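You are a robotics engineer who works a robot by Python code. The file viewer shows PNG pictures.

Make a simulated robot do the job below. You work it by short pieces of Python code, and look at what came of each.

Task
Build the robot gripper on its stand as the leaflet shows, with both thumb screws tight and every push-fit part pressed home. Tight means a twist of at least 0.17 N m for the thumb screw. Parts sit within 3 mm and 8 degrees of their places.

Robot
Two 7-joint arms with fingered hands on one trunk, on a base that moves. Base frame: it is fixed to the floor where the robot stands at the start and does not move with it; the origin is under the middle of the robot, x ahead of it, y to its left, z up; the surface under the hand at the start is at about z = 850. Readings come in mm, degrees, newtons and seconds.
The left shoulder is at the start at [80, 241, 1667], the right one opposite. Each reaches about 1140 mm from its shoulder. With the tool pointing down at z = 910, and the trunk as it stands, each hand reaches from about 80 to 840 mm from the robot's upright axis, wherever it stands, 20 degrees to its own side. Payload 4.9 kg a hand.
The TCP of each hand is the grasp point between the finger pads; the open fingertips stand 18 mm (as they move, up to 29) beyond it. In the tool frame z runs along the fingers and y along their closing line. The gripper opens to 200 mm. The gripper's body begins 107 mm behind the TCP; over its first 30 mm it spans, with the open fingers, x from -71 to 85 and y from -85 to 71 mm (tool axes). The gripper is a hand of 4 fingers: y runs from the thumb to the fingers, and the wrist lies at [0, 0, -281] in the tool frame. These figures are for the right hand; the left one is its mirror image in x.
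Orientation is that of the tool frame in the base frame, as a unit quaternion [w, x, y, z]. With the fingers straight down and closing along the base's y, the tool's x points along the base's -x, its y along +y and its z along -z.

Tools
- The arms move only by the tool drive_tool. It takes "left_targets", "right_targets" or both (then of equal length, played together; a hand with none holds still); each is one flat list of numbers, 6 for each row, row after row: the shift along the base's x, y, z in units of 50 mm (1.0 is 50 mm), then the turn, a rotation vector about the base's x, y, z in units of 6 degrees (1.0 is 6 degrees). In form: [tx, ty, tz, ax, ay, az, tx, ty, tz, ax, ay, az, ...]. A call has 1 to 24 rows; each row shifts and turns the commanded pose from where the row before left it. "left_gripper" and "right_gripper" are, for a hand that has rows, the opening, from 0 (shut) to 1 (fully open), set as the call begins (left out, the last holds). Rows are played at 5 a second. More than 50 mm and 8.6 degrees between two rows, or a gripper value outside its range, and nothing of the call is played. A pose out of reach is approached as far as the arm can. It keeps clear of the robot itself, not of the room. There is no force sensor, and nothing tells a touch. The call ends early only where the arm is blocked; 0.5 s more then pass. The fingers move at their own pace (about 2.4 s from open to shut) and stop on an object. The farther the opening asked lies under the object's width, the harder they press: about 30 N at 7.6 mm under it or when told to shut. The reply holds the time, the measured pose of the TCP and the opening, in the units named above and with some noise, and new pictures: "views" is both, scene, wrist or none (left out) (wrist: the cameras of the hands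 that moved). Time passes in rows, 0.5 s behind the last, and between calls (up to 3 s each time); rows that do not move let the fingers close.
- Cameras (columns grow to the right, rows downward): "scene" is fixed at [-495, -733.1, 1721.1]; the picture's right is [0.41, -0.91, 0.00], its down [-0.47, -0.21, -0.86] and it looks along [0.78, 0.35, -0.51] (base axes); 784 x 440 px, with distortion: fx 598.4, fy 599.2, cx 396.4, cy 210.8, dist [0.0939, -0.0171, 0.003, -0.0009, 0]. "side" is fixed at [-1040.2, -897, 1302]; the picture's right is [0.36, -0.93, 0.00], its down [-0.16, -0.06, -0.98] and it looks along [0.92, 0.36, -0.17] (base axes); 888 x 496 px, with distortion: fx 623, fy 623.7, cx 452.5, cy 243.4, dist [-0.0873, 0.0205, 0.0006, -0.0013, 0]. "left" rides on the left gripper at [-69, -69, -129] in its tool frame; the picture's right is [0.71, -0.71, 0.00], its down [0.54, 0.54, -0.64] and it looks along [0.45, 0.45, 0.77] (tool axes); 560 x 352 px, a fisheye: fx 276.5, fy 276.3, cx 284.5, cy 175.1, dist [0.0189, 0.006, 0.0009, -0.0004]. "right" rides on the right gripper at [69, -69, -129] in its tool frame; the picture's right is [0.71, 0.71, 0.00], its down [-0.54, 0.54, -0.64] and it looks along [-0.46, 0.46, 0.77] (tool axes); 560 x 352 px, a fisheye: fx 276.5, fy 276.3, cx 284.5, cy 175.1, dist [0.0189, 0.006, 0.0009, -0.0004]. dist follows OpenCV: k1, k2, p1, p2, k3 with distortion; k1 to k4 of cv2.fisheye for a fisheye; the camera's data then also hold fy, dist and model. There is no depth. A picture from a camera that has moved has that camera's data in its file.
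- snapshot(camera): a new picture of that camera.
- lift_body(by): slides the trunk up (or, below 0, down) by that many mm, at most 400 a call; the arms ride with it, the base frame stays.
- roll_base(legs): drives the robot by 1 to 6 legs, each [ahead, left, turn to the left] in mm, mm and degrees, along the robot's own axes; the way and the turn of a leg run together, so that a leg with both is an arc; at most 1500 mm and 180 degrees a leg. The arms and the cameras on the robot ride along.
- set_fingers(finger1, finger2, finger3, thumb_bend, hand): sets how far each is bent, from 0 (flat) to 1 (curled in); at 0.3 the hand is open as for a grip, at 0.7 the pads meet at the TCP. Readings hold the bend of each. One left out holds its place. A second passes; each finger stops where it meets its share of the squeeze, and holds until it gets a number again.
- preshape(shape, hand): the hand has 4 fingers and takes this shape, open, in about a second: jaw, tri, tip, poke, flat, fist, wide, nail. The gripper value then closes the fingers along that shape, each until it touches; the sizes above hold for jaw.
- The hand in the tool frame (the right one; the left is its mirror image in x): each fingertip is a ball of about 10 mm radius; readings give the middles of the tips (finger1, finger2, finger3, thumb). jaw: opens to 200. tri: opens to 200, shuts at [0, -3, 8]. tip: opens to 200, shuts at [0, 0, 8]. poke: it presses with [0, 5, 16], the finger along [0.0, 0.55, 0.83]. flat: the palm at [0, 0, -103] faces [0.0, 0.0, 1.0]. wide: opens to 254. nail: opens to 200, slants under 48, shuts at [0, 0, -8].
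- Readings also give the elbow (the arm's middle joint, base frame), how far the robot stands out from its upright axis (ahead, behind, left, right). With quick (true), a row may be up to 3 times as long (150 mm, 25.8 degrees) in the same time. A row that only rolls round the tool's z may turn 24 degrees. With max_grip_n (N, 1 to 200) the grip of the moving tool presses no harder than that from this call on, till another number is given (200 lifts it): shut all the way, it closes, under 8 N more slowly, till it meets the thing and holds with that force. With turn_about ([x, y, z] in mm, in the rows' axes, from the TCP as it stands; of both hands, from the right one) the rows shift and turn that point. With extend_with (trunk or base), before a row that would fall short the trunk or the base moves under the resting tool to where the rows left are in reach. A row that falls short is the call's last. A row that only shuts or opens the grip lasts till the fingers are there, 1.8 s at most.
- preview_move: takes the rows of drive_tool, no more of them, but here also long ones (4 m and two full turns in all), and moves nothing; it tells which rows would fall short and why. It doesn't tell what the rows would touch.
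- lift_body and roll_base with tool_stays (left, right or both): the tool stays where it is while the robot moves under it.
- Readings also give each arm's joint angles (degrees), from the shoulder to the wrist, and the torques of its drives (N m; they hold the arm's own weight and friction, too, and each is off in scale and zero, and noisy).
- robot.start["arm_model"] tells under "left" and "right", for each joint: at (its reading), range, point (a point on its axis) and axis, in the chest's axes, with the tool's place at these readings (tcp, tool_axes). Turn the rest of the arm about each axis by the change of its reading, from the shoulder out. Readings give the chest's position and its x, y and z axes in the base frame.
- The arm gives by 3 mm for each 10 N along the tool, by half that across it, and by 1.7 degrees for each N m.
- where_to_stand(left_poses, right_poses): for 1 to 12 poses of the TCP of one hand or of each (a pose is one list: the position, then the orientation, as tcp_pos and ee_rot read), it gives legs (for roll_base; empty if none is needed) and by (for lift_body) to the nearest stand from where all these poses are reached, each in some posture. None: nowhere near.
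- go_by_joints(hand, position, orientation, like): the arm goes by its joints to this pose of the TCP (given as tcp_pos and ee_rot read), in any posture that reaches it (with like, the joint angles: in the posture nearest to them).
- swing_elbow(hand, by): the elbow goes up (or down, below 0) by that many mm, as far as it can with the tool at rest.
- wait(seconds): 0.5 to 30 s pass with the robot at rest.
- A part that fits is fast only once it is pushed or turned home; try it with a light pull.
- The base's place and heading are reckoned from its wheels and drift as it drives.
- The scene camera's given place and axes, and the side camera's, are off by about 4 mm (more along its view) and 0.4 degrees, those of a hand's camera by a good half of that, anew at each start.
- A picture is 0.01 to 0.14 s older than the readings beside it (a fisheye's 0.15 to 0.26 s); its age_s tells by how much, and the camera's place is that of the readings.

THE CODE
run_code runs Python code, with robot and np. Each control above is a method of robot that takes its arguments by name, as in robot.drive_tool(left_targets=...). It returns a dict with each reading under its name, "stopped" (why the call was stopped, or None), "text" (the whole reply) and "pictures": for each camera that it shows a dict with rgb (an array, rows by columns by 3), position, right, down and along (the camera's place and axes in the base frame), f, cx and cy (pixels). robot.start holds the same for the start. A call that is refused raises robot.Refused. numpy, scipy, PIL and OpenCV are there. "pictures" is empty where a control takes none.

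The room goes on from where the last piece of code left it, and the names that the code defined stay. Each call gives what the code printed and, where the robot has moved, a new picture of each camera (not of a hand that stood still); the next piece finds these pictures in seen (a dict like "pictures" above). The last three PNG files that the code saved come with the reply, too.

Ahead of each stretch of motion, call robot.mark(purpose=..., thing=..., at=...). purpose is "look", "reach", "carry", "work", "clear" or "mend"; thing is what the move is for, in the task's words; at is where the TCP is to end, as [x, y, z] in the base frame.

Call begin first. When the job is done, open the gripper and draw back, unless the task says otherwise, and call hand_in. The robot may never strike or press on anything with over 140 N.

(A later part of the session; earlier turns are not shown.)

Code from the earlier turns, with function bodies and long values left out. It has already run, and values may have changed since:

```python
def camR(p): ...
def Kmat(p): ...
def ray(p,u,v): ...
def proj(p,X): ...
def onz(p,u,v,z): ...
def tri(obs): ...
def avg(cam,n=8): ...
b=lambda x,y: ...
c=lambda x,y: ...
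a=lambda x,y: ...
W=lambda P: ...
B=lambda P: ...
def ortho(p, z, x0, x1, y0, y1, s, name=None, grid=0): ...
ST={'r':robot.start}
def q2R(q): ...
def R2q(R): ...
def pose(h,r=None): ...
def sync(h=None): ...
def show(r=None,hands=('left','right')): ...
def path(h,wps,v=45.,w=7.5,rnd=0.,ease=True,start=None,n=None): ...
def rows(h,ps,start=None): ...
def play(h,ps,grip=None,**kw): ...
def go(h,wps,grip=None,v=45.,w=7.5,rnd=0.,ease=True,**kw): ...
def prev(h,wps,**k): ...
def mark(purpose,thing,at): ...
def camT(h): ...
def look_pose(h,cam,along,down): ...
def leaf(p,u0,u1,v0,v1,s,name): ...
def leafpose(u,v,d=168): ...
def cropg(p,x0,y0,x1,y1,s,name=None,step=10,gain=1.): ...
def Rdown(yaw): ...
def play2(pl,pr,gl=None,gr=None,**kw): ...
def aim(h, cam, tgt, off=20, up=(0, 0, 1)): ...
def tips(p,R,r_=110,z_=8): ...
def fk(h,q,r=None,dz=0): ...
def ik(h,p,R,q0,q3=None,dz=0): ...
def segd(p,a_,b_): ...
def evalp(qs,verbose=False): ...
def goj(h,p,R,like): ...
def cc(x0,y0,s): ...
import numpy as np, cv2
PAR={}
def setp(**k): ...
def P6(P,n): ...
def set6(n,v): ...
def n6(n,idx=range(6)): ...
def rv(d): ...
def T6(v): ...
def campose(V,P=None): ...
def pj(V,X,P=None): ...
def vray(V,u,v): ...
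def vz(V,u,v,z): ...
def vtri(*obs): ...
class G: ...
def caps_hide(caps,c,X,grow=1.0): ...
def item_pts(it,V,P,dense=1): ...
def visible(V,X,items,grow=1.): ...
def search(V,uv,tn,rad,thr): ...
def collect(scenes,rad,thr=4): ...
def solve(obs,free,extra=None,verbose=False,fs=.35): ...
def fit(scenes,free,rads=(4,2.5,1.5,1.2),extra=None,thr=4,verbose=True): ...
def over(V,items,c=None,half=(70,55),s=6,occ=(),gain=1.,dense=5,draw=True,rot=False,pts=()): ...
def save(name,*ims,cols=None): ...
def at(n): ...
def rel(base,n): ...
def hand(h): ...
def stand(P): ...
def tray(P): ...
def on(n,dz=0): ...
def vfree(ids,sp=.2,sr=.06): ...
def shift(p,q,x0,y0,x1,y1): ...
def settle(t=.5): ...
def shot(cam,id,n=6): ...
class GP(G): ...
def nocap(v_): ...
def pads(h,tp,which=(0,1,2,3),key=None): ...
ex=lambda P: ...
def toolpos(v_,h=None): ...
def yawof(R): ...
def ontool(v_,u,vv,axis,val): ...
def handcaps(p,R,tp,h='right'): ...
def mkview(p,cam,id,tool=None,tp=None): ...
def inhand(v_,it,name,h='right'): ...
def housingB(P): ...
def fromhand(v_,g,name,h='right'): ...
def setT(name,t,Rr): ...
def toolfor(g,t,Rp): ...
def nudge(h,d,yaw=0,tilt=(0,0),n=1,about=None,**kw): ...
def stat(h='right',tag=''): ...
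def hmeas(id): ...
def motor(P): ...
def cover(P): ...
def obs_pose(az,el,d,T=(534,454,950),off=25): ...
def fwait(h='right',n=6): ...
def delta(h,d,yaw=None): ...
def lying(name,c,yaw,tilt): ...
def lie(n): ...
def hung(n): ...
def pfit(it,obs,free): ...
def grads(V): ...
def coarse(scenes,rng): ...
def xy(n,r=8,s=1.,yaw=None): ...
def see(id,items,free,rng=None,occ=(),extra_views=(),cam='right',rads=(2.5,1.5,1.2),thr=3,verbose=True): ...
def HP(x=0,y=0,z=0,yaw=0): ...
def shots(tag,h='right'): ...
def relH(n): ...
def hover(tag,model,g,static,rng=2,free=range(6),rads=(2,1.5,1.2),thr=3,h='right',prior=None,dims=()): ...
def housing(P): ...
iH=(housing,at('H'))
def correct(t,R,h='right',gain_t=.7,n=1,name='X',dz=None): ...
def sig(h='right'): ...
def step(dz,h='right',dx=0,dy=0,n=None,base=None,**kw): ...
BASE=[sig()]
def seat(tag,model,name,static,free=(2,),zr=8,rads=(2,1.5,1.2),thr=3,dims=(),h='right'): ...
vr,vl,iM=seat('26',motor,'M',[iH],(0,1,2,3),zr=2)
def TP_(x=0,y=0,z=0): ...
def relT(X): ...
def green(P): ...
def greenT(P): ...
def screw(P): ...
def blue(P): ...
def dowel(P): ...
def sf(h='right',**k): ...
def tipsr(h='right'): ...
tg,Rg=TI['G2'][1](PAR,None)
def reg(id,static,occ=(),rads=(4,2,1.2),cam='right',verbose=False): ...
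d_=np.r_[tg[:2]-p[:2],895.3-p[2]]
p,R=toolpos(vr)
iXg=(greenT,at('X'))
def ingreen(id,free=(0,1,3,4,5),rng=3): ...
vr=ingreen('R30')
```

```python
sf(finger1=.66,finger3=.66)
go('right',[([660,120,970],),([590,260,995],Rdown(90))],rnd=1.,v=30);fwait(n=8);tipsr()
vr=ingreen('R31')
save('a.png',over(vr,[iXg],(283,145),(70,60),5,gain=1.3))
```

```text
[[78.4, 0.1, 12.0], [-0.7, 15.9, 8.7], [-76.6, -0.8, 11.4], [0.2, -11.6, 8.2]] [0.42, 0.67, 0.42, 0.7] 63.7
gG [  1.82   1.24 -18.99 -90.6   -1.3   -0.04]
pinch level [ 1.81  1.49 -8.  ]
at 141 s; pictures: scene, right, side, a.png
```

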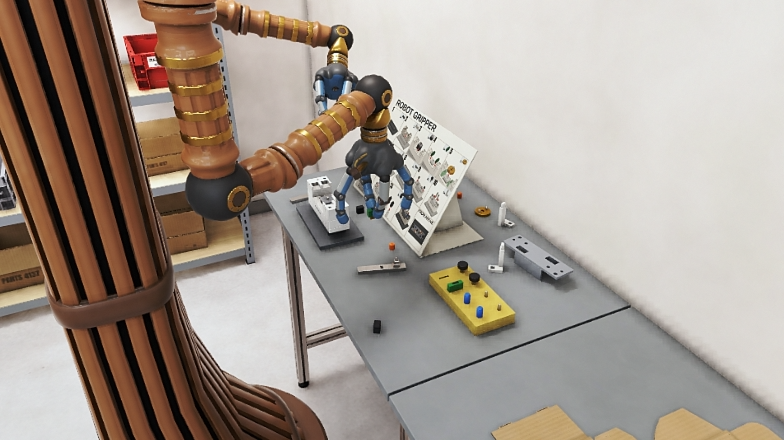

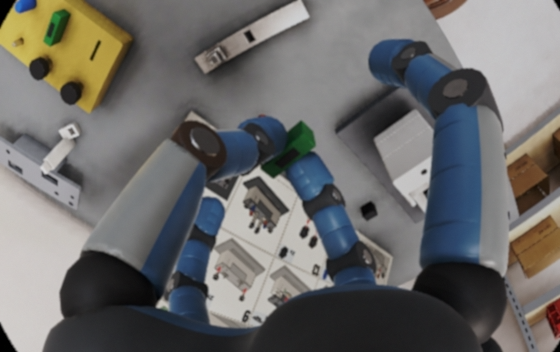

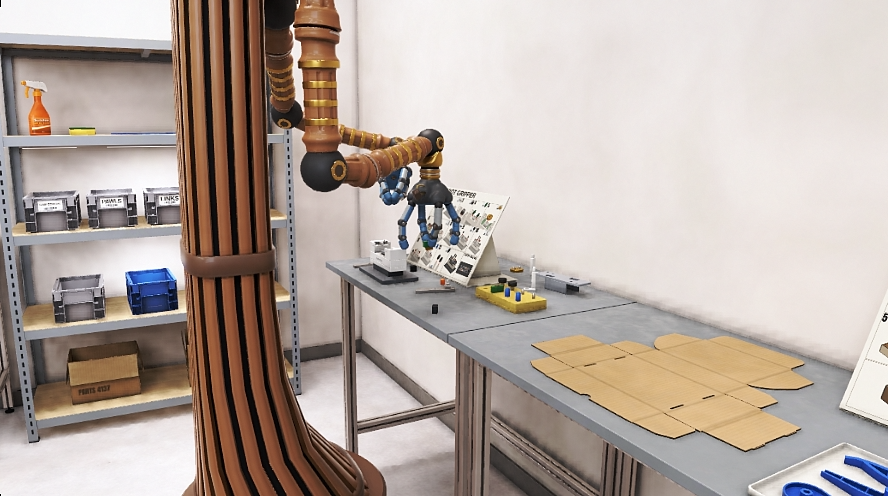

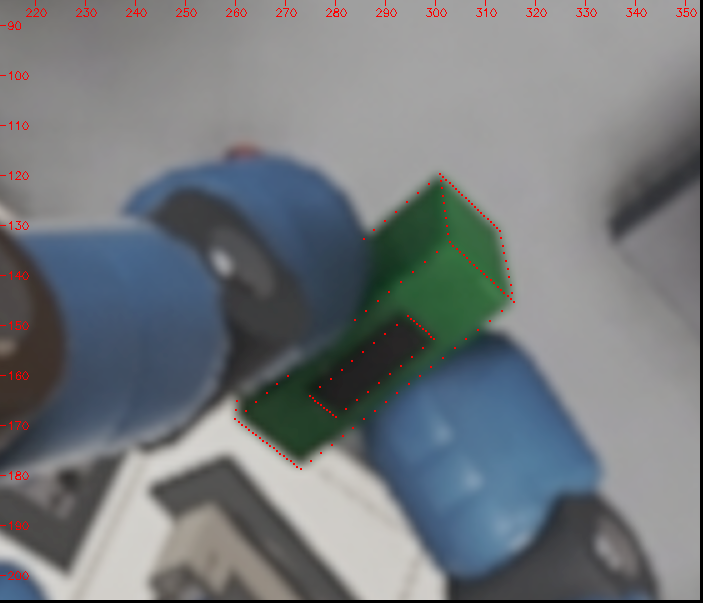

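```python
for i in range(3):
    sf(finger1=.66,finger3=.66);tipsr()
    if ST['r']['right_fingertips'][0][0]<30: break
print(ST['r']['text'][:200])
```

```text
[[63.6, 0.0, 13.9], [0.2, 17.3, 9.4], [-62.4, 0.4, 13.9], [0.0, -9.6, 6.5]] [0.47, 0.66, 0.48, 0.7] 49.8
[[50.5, 0.0, 14.3], [-0.1, 15.7, 9.2], [-49.7, -0.6, 14.3], [0.4, -10.7, 7.5]] [0.53, 0.67, 0.53, 0.7] 36.0
[[32.5, 0.7, 11.3], [-0.7, 18.4, 10.5], [-31.2, -0.2, 11.5], [-0.9, -7.6, 8.3]] [0.6, 0.66, 0.61, 0.7] 18.7
time_s: 143.4
left_tcp_pos: [853.5, 67.0, 1083.6]
left_ee_rot: [-0.448, -0.499, 0.737, 0.088]
left_finger_gap: 0.0
left_shape: jaw
left_bend: [0.69, 0.7, 0.69, 0.7]
left_fingertips: [[-10.1, 1.4, 9.2]
at 143 s; pictures: scene, right, side
```

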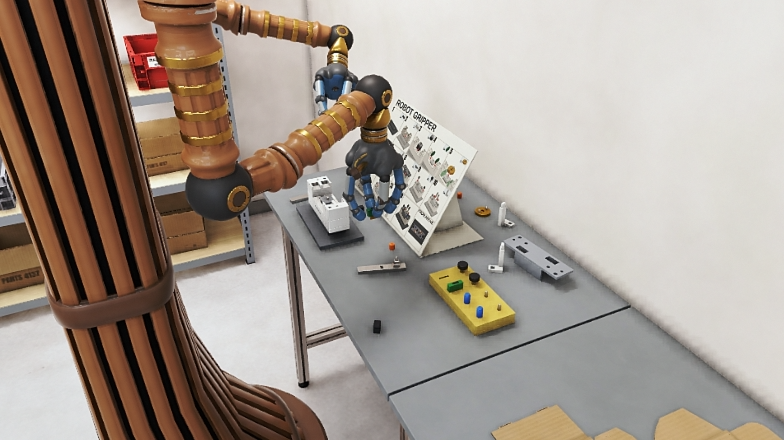

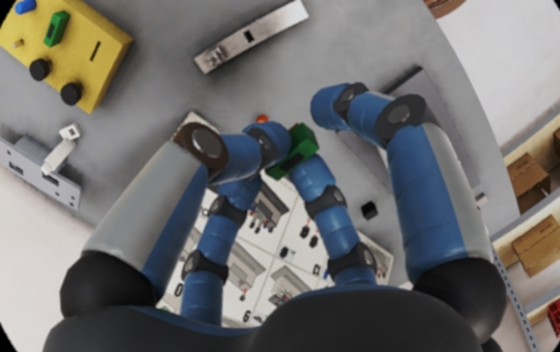

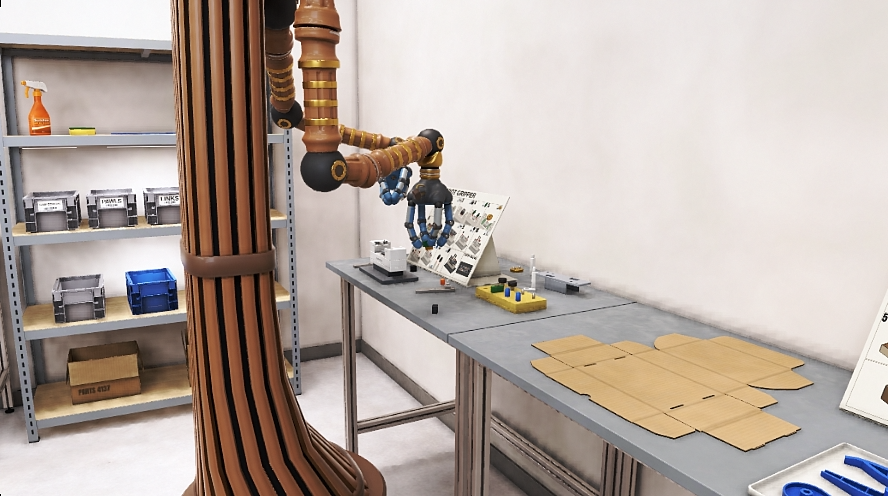

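```python
settle();tipsr();vr=ingreen('R32',rng=5)
save('a.png',over(vr,[iXg],(283,145),(70,60),6,gain=1.3))
```

```text
[[30.5, 0.5, 12.3], [-0.7, 18.4, 10.5], [-29.5, -0.3, 10.7], [-0.9, -7.6, 8.3]] [0.6, 0.66, 0.62, 0.7] 17.5
gG [  2.44   1.79 -18.99 -88.01   0.13   8.1 ]
pinch level [ 3.99  1.76 -8.1 ]
at 144 s; pictures: scene, side, a.png
```

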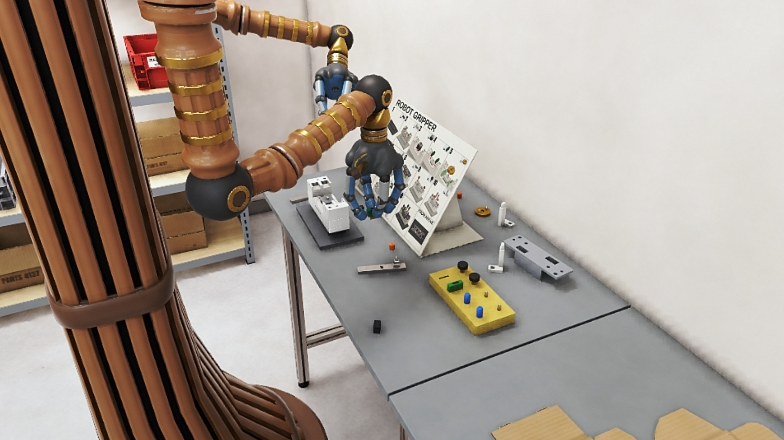

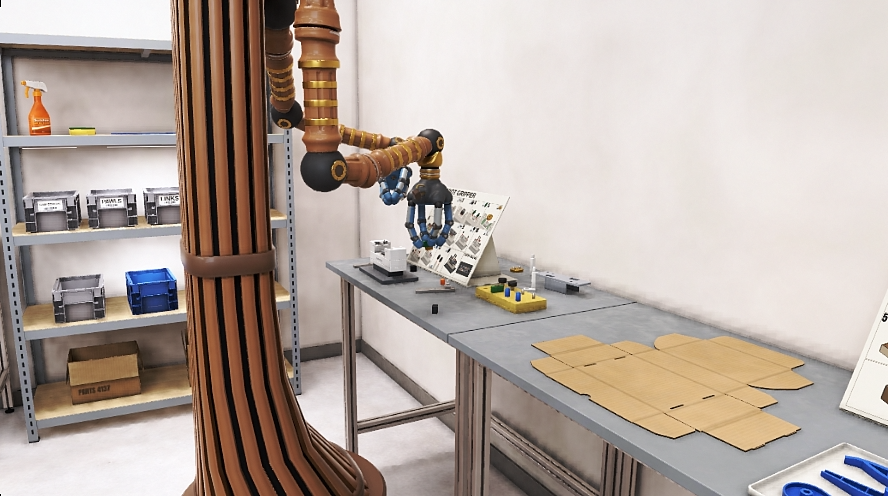

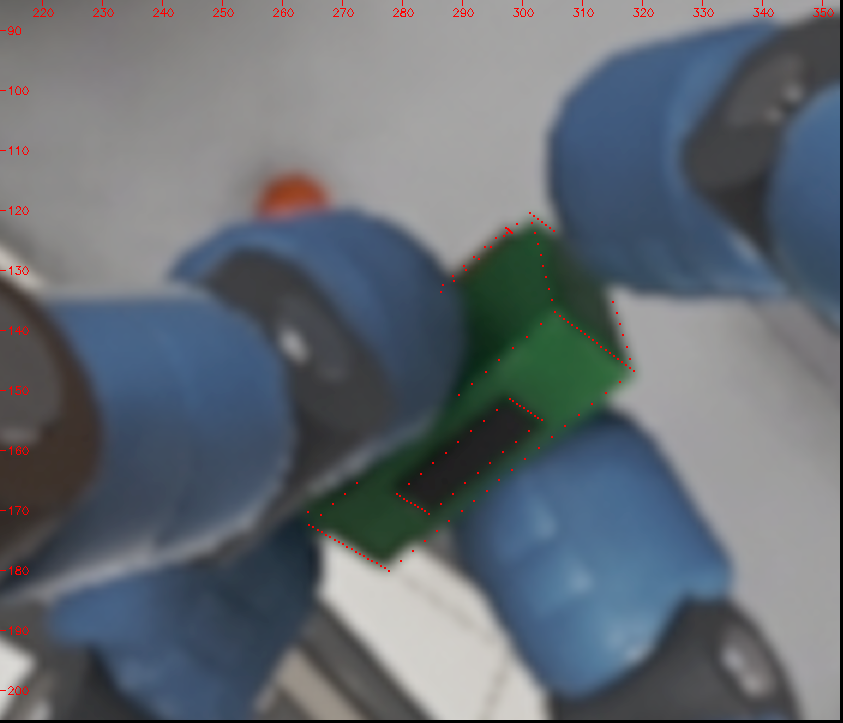

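```python
sf(thumb_bend=.698,finger2=.78);tipsr()
tp=np.array(ST['r']['right_fingertips'])
if tp[1,1]+tp[3,1]>5.5: sf(thumb_bend=.692,finger2=.78);tipsr()
vr=ingreen('R33',rng=4)
if abs(PAR['gG.0'])<2.6 and abs(PAR['gG.5'])<5:
    sf(finger1=.66,finger3=.66);tipsr();settle();tipsr();vr=ingreen('R33',rng=3)
save('a.png',over(vr,[iXg],(283,145),(70,60),6,gain=1.3))
```

```text
[[25.7, -0.2, 10.5], [-0.2, 14.7, 8.6], [-25.3, -0.2, 8.9], [-0.5, -14.2, 8.1]] [0.63, 0.68, 0.63, 0.68] 14.5
gG [  2.21   5.72 -18.99 -91.19  -4.04  19.37]
pinch level [ 5.86  6.48 -8.64]
at 145 s; pictures: scene, side, a.png
```

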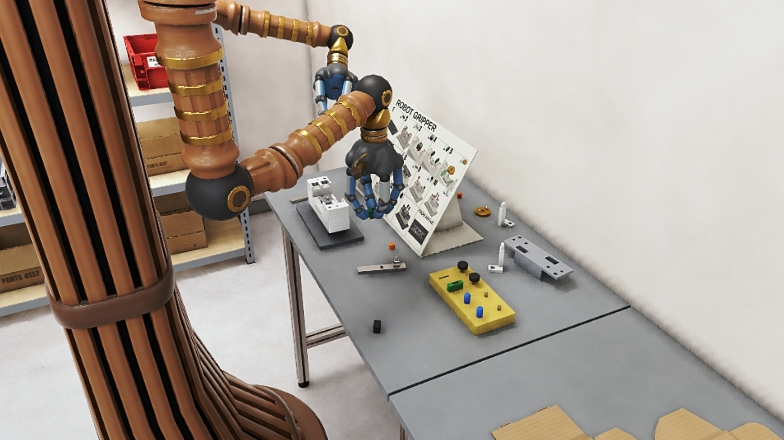

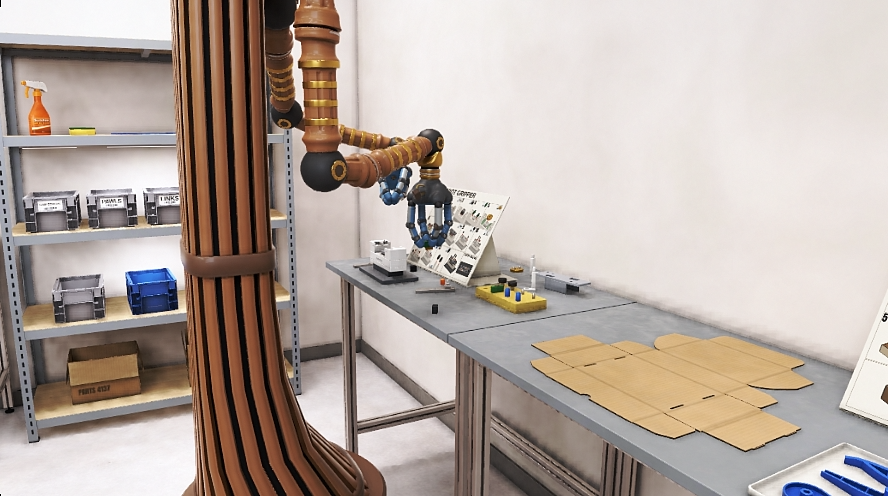

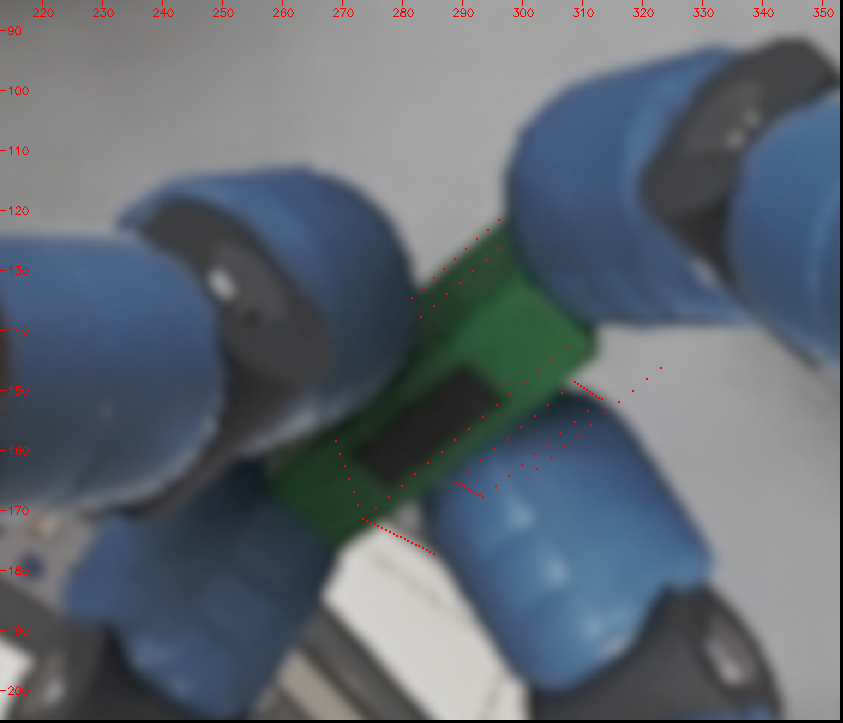

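```python
go('right',[delta('right',[-4,8,1])],max_grip_n=24)
sf(finger1=.665,finger3=.665);tipsr()
sf(finger2=0.,thumb_bend=0.);tipsr();fwait();tipsr()
set6('gG',[0,0,-19,-90,0,0])
def ingreen(id,free=(0,1,3,4,5),rng=2):
    vr=shot('right',id);fromhand(vr,'gG','X');coarse([(vr,[iXg])],xy('X',rng))
    fit([(vr,[iXg])],n6('X',free),rads=(2.5,1.5,1.2),thr=3,verbose=False);inhand(vr,iXg,'gG');return vr
vr=ingreen('R34')
save('a.png',over(vr,[iXg],(283,145),(60,55),6,gain=1.3),over(vr,[iXg],(283,145),(60,55),6,gain=1.3,draw=False))
```

```text
[[26.0, -0.9, 10.7], [-1.5, 14.6, 7.9], [-25.6, -1.5, 9.7], [0.1, -14.3, 11.1]] [0.63, 0.68, 0.63, 0.7] 13.6
[[25.5, -2.2, 10.5], [-0.8, 58.4, 18.2], [-24.3, 1.2, 10.2], [0.1, -83.1, 16.7]] [0.63, 0.49, 0.63, 0.32] 70.5
[[26.5, 3.8, 11.1], [-1.8, 65.0, 17.3], [-25.2, 5.0, 9.3], [-0.4, -94.1, 15.0]] [0.63, 0.46, 0.63, 0.31] 86.3
gG [  7.35  -2.22 -18.99 -90.54 -15.66 -23.69]
at 149 s; pictures: scene, right, side, a.png
```

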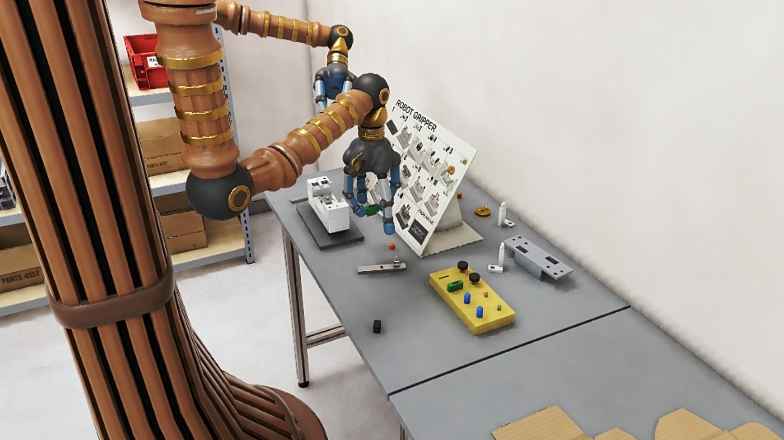

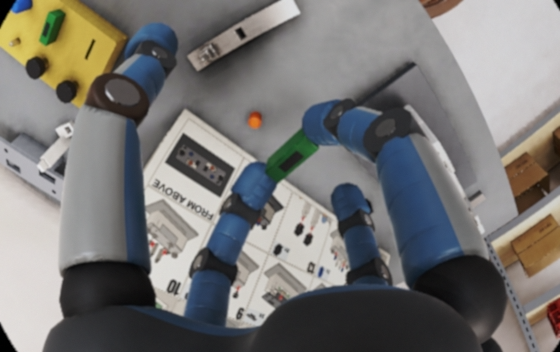

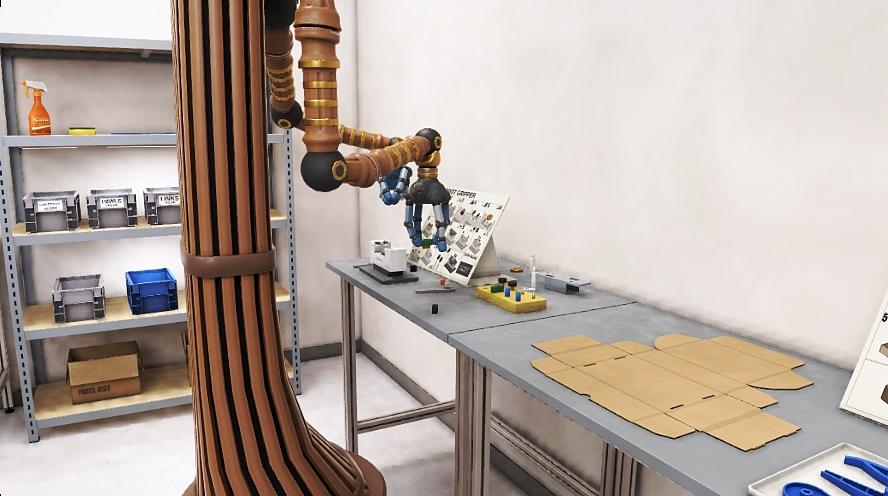

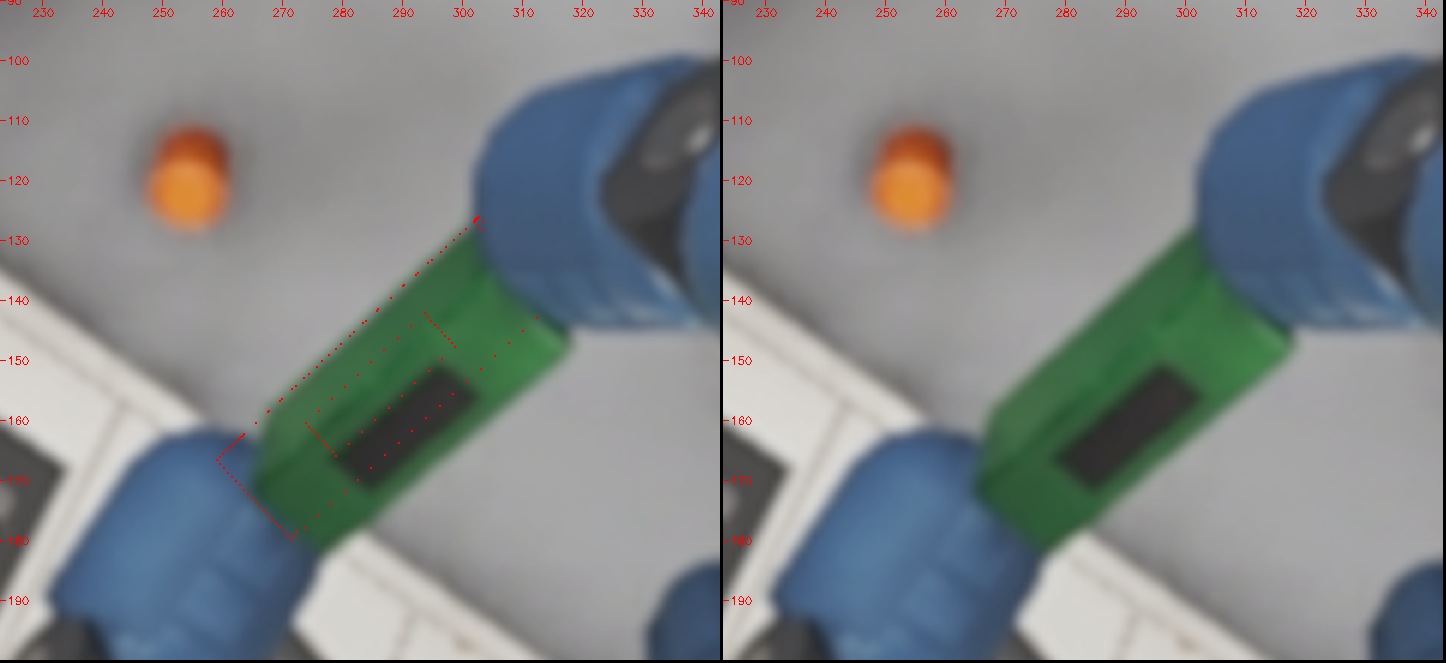

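```python
settle();tipsr()
for i in range(3):
    tp=np.array(ST['r']['right_fingertips'])
    if min(tp[1,1],-tp[3,1])>140: break
    sf(finger2=0.03,thumb_bend=0.03);settle();tipsr()
```

```text
[[26.5, 3.8, 11.1], [-1.8, 65.0, 17.3], [-25.2, 5.0, 9.3], [-0.4, -94.1, 15.0]] [0.63, 0.46, 0.63, 0.31] 86.3
[[25.6, 8.1, 9.4], [-0.2, 106.8, 10.0], [-23.8, 7.8, 8.8], [-0.5, -149.9, -18.0]] [0.63, 0.31, 0.64, 0.11] 147.4
[[24.6, 4.1, 9.6], [0.0, 130.3, -3.3], [-25.2, -6.8, 10.8], [-0.5, -149.9, -18.0]] [0.64, 0.16, 0.63, 0.1] 143.9
[[24.9, 3.2, 9.9], [-0.1, 138.8, -9.6], [-25.2, -6.6, 11.3], [-0.5, -149.9, -18.0]] [0.63, 0.06, 0.63, 0.1] 144.0
at 154 s; pictures: scene, right, side
```

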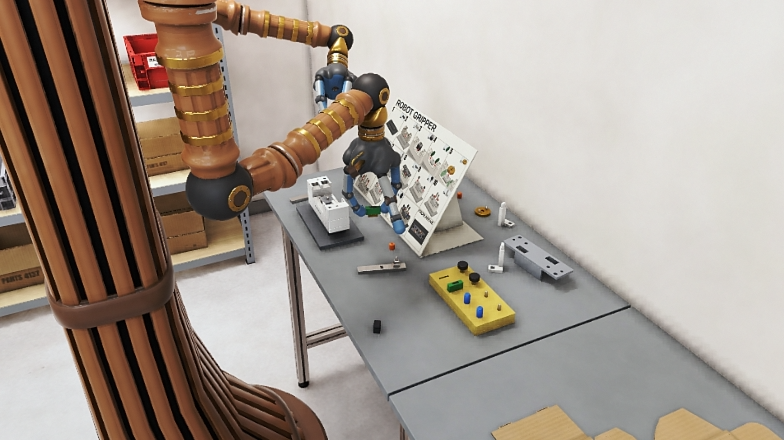

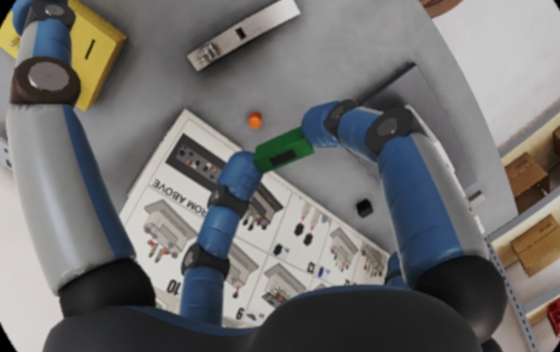

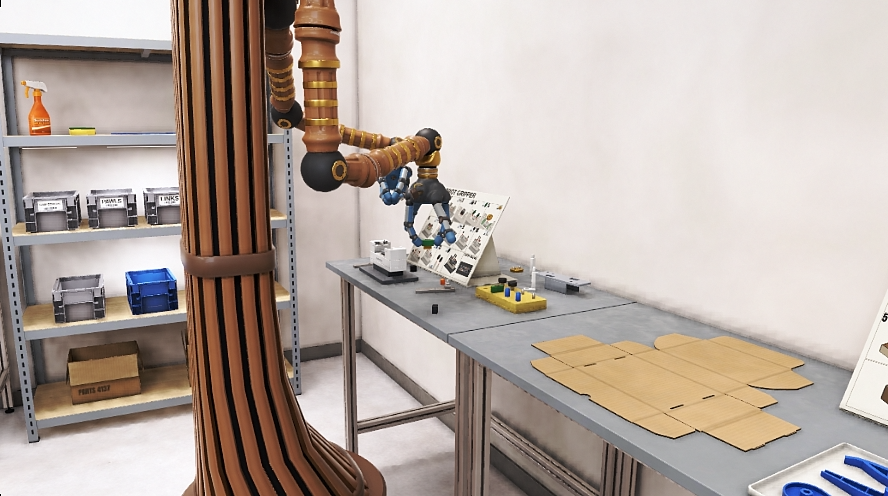

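```python
vr=shot('right','R35');s9=shot('scene','sc9');d9=shot('side','sd9')
set6('gG',[-1,0,-19,-108,0,0]);fromhand(vr,'gG','X');coarse([(vr,[iXg])],xy('X',4,1,(12,3)))
fit([(vr,[iXg]),(s9,[iXg]),(d9,[iXg])],n6('X'),rads=(2.5,1.5,1.2),thr=3);inhand(vr,iXg,'gG');tipsr()
save('a.png',over(vr,[iXg],(283,145),(60,50),6,gain=1.3),over(s9,[iXg],None,(22,18),10),over(d9,[iXg],None,(22,18),10))
```

```text
X.0=585.78(0.25) X.1=266.90(0.20) X.2=976.34(0.37) X.3=-16.84(0.82) X.4=-0.02(0.65) X.5=0.41(0.79)
R35:24/0.13 sc9:41/0.25 sd9:44/0.38
gG [   0.2    -0.22  -19.46 -106.74    0.42   -0.07]
[[24.9, 3.2, 9.9], [-0.1, 138.8, -9.6], [-25.2, -6.6, 11.3], [-0.5, -149.9, -18.0]] [0.63, 0.06, 0.63, 0.1] 144.0
at 154 s; pictures: a.png
```

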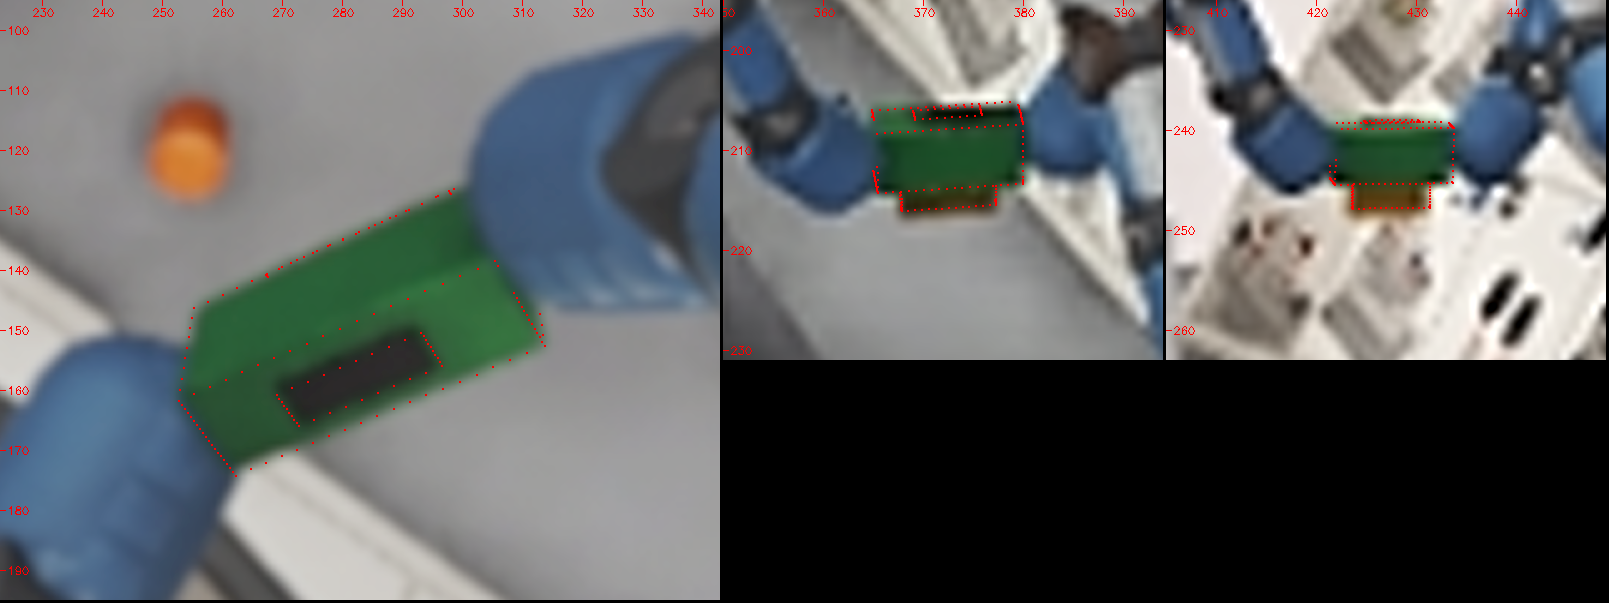

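```python
setp(gth=9,gtl=11.7);MOT=[iH,iM]
pg,Rg=toolfor('gG',*HP(0,34,PAR['hf']+9+3.5));print(pg,yawof(Rg))
go('right',[([545,420,1000],Rg),(pg+[0,-2,40],),(pg+[0,-1,0],)],rnd=.8,v=30);settle();stat();tipsr()
vr,vl,it=hover('36',greenT,'gG',MOT,prior={2:1.,4:2,5:2})
save('a.png',over(vr,[it]+MOT,(283,135),(75,65),5,gain=1.3),over(vl,[it]+MOT,HP(0,20,55)[0],(40,35),9,rot=True))
```

```text
[533.87 487.46 951.2 ] 106.05898692219023
 t 157.3 cmd [533.87 486.46 951.2 ] err [-0.63 -0.11  0.  ] rot [ 0.1  0.1 -0.1] gap 144.1 tq [ 0.79 19.45  3.65  7.62 -0.43 -0.15 -0.32]
[[24.9, 3.2, 9.9], [-0.1, 138.8, -9.6], [-25.2, -6.6, 11.3], [-0.5, -149.9, -18.0]] [0.63, 0.06, 0.63, 0.1] 144.1
v_R36.0=-1.35(0.26) v_R36.1=0.48(0.29) v_R36.2=0.43(0.22) v_R36.3=0.00(0.10) v_R36.4=0.14(0.08) v_R36.5=0.04(0.06) v_L36.0=1.08(0.67) v_L36.1=-1.22(0.60) v_L36.2=-1.61(0.67) v_L36.3=0.05(0.08) v_L36.4=0.02(0.13) v_L36.5=-0.05(0.09) X.0=532.96(0.26) X.1=486.90(0.33) X.2=930.40(0.19) X.3=-1.34(1.36) X.4=0.50(1.16) X.5=0.76(0.93)
R36:127/0.25 R36:35/0.22 R36:21/0.28 L36:103/0.22 L36:8/0.56 L36:20/0.50
gG [   1.04   -0.62  -19.68 -107.38    0.81   -0.79]
rel to housing [-1.2  33.16 46.33 -0.66  0.49  0.77]
at 157 s; pictures: scene, right, side, a.png
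```

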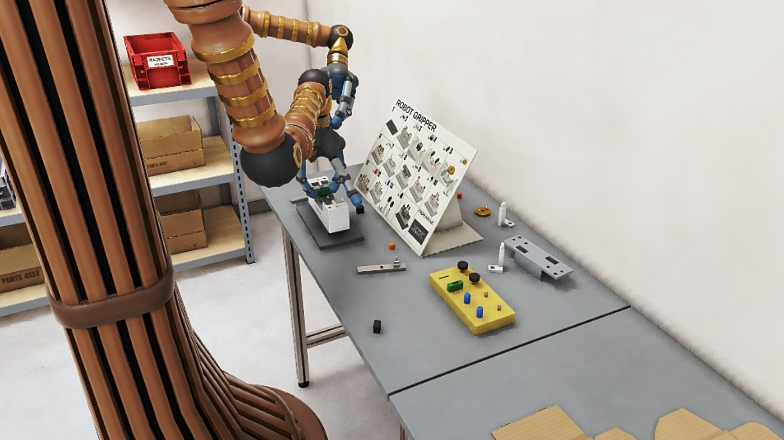

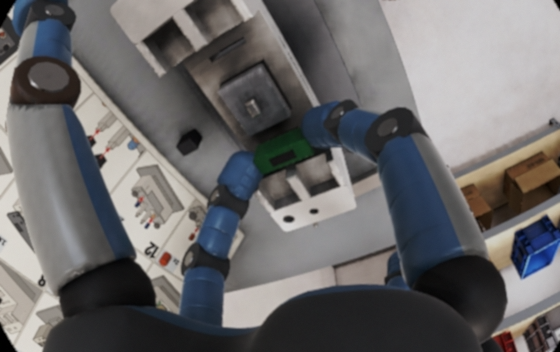

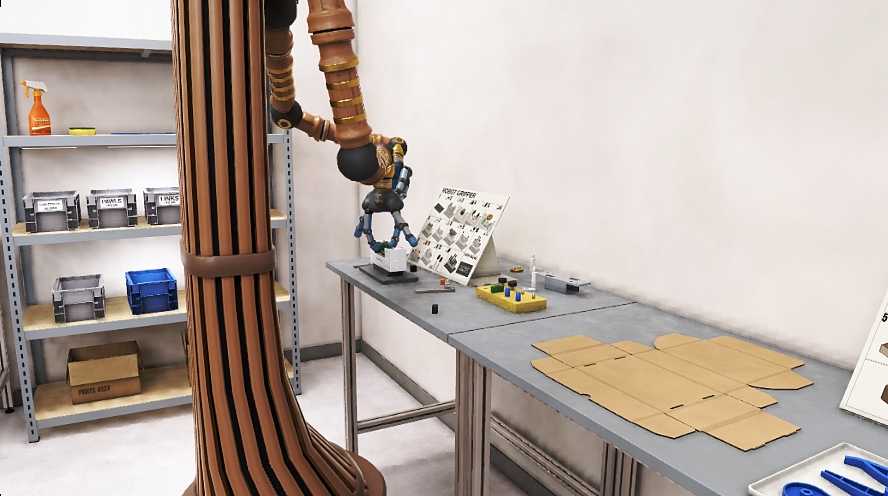

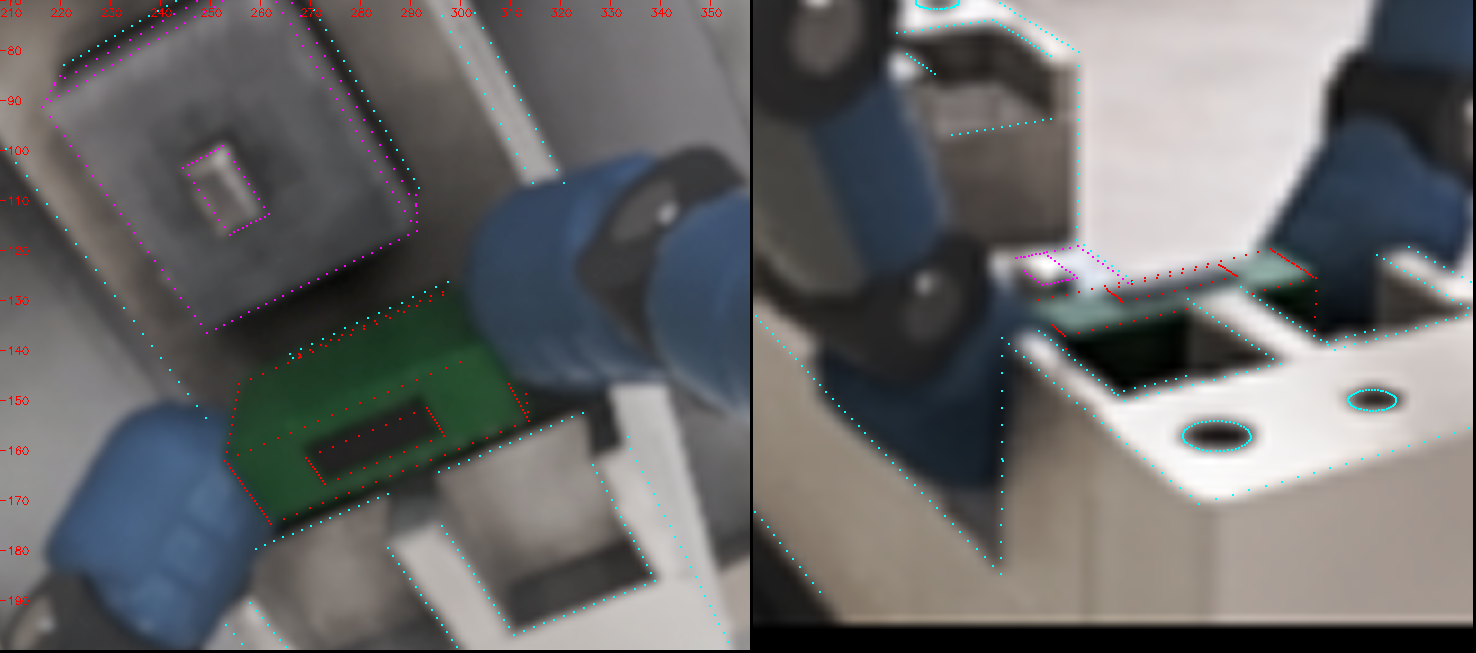

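```python
go('right',[correct(*HP(0,33.95,PAR['hf']+9+1.5),gain_t=0)]);settle()
vr,vl,it=hover('37',greenT,'gG',MOT,prior={2:1.,4:1.5,5:1.5},rng=1)
e=relH('X');BASE[0]=sig()
if abs(e[0])<.9 and abs(e[1]-33.95)<.9:
    y_,f_=step(-4.5,dx=-e[0]*.7,dy=(33.95-e[1])*.7);tipsr();settle()
    vr,vl,it=hover('38',greenT,'gG',MOT,prior={2:2.,4:3,5:3},rng=1)
save('a.png',over(vr,[it]+MOT,(283,135),(75,65),5,gain=1.5),over(vl,[it]+MOT,HP(0,20,55)[0],(40,35),9,rot=True))
```

```text
corr [ 1.21  0.78 -0.66] [-0.49 -0.77  0.66]
v_R37.0=-0.68(0.24) v_R37.1=1.34(0.28) v_R37.2=0.73(0.22) v_R37.3=-0.05(0.10) v_R37.4=0.08(0.08) v_R37.5=0.14(0.05) v_L37.0=1.30(0.69) v_L37.1=-1.38(0.61) v_L37.2=-1.72(0.69) v_L37.3=0.04(0.08) v_L37.4=0.03(0.13) v_L37.5=-0.05(0.09) X.0=534.29(0.22) X.1=487.51(0.35) X.2=929.78(0.16) X.3=-1.57(1.43) X.4=-0.09(1.22) X.5=0.16(0.79)
R37:122/0.21 R37:34/0.17 R37:21/0.18 L37:100/0.22 L37:8/0.57 L37:20/0.26
gG [   0.7    -0.61  -19.6  -108.17    0.34   -0.  ]
rel to housing [ 0.12 33.78 45.71 -0.89 -0.09  0.16]
cmdz 946.0 z 947.8 yield 2.5 F 1.3 gap 144.0 xyerr [-0.56 -1.06] tips [ -0.1 138.8  -9.6] [  -0.5 -149.9  -18. ]
[[23.8, 4.5, 10.0], [-0.1, 138.8, -9.6], [-25.2, -7.9, 11.2], [-0.5, -149.9, -18.0]] [0.64, 0.06, 0.63, 0.1] 144.0
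v_R38.0=-1.89(0.24) v_R38.1=1.67(0.27) v_R38.2=-0.36(0.22) v_R38.3=-0.02(0.10) v_R38.4=0.18(0.08) v_R38.5=0.12(0.05) v_L38.0=1.24(0.69) v_L38.1=-1.26(0.61) v_L38.2=-1.56(0.68) v_L38.3=0.04(0.08) v_L38.4=0.02(0.13) v_L38.5=-0.07(0.09) X.0=534.68(0.25) X.1=487.04(0.49) X.2=926.97(0.17) X.3=-1.98(1.55) X.4=-0.23(1.84) X.5=1.03(0.95)
R38:122/0.22 R38:35/0.19 R38:18/0.25 L38:102/0.23 L38:13/0.63 L38:16/0.20
gG [   0.5    -0.61  -18.95 -108.55    1.15   -0.19]
rel to housing [ 0.51 33.32 42.9  -1.3  -0.25  1.02]
at 160 s; pictures: scene, right, side, a.png
```

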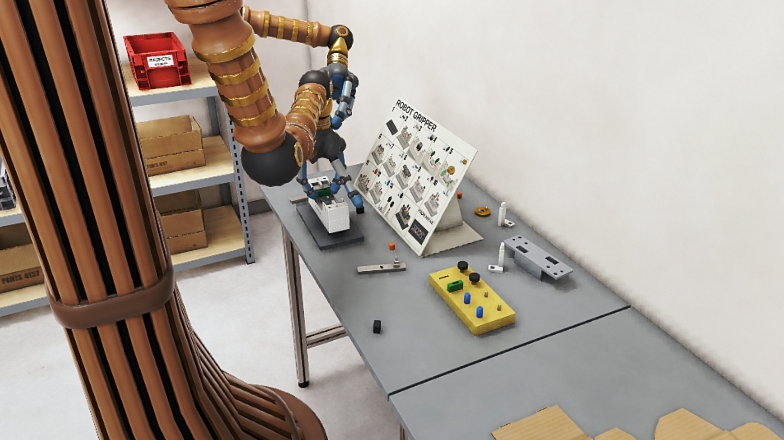

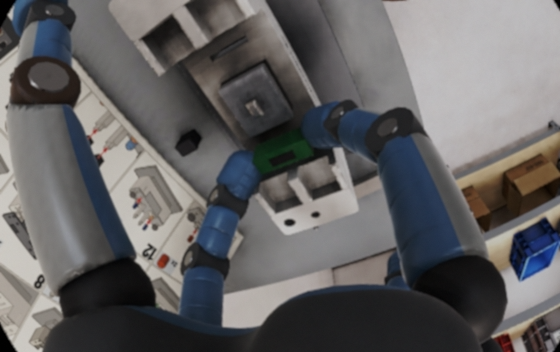

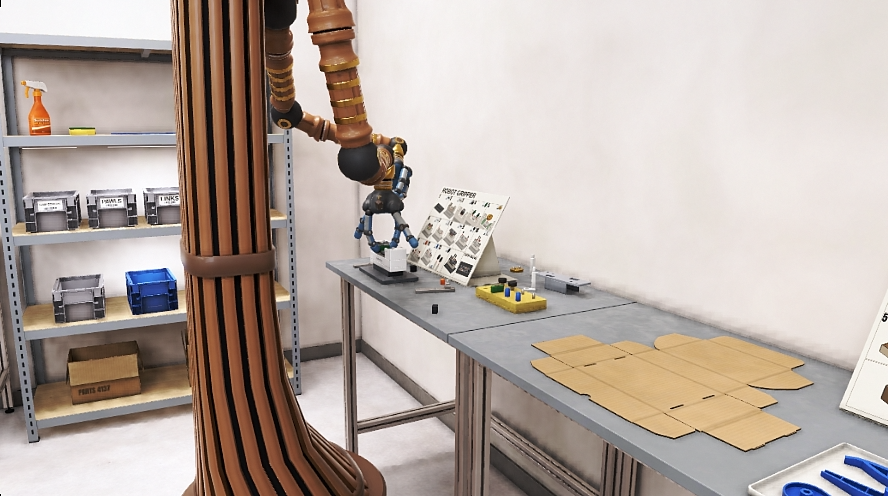

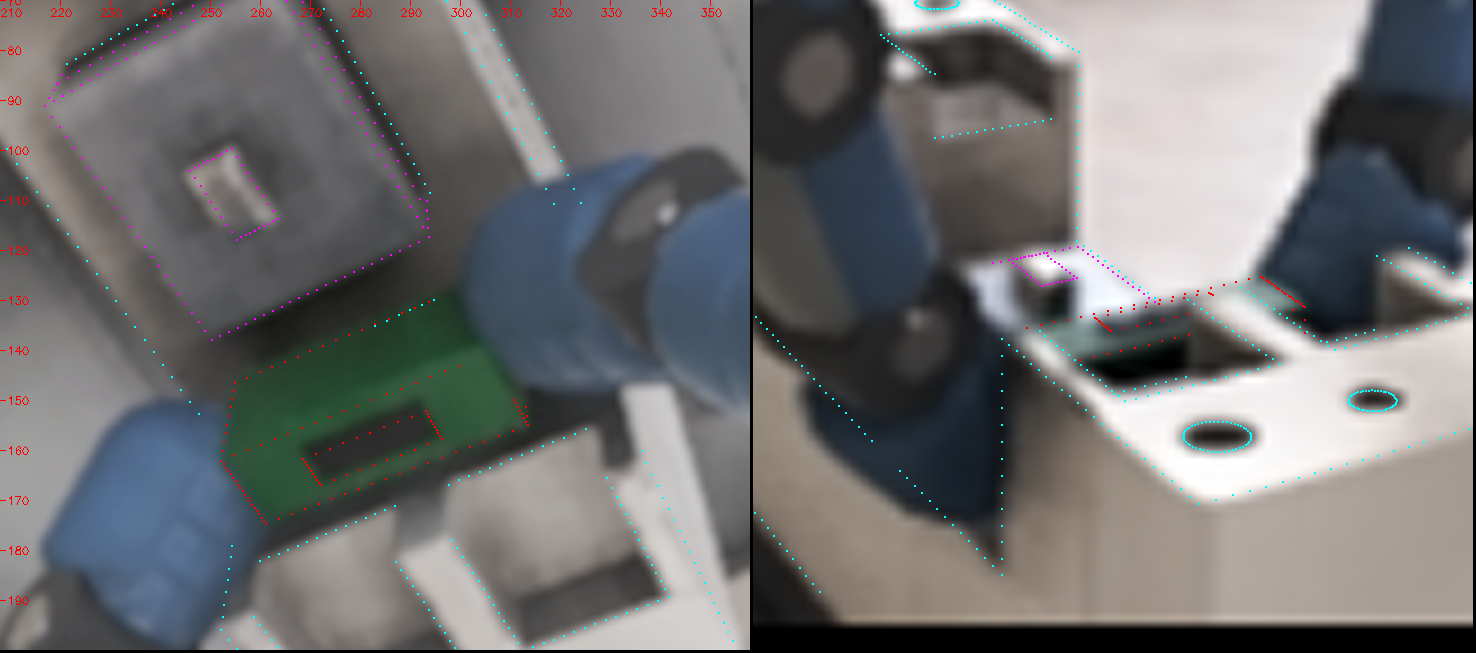

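```python
step(-3,dx=-.3,dy=.4);tipsr();settle()
vr,vl,it=hover('39',greenT,'gG',MOT,prior={2:2.,4:4,5:3},rng=1)
save('a.png',over(vr,[it]+MOT,(283,135),(75,65),5,gain=1.5),over(vl,[it]+MOT,HP(0,20,55)[0],(40,35),9,rot=True))
```

```text
cmdz 943.0 z 946.8 yield 4.5 F 4.8 gap 143.9 xyerr [-0.44 -0.3 ] tips [ -0.1 138.8  -9.6] [  -0.5 -149.9  -18. ]
[[23.8, 4.5, 10.0], [-0.1, 138.8, -9.6], [-24.8, -8.1, 9.7], [-0.5, -149.9, -18.0]] [0.64, 0.06, 0.63, 0.1] 143.9
v_R39.0=-0.31(0.24) v_R39.1=-0.12(0.28) v_R39.2=0.26(0.21) v_R39.3=-0.06(0.10) v_R39.4=0.18(0.08) v_R39.5=0.11(0.06) v_L39.0=1.26(0.68) v_L39.1=-1.13(0.60) v_L39.2=-1.61(0.67) v_L39.3=0.03(0.08) v_L39.4=0.06(0.13) v_L39.5=-0.05(0.09) X.0=534.81(0.25) X.1=487.57(0.48) X.2=925.60(0.20) X.3=0.15(1.34) X.4=1.17(1.75) X.5=1.05(1.02)
R39:120/0.25 R39:37/0.34 R39:21/0.26 L39:103/0.23 L39:12/0.64 L39:14/0.33
gG [  -0.06   -0.53  -18.66 -106.45    0.76   -1.52]
rel to housing [ 0.64 33.85 41.53  0.83  1.16  1.06]
at 160 s; pictures: scene, side, a.png
```

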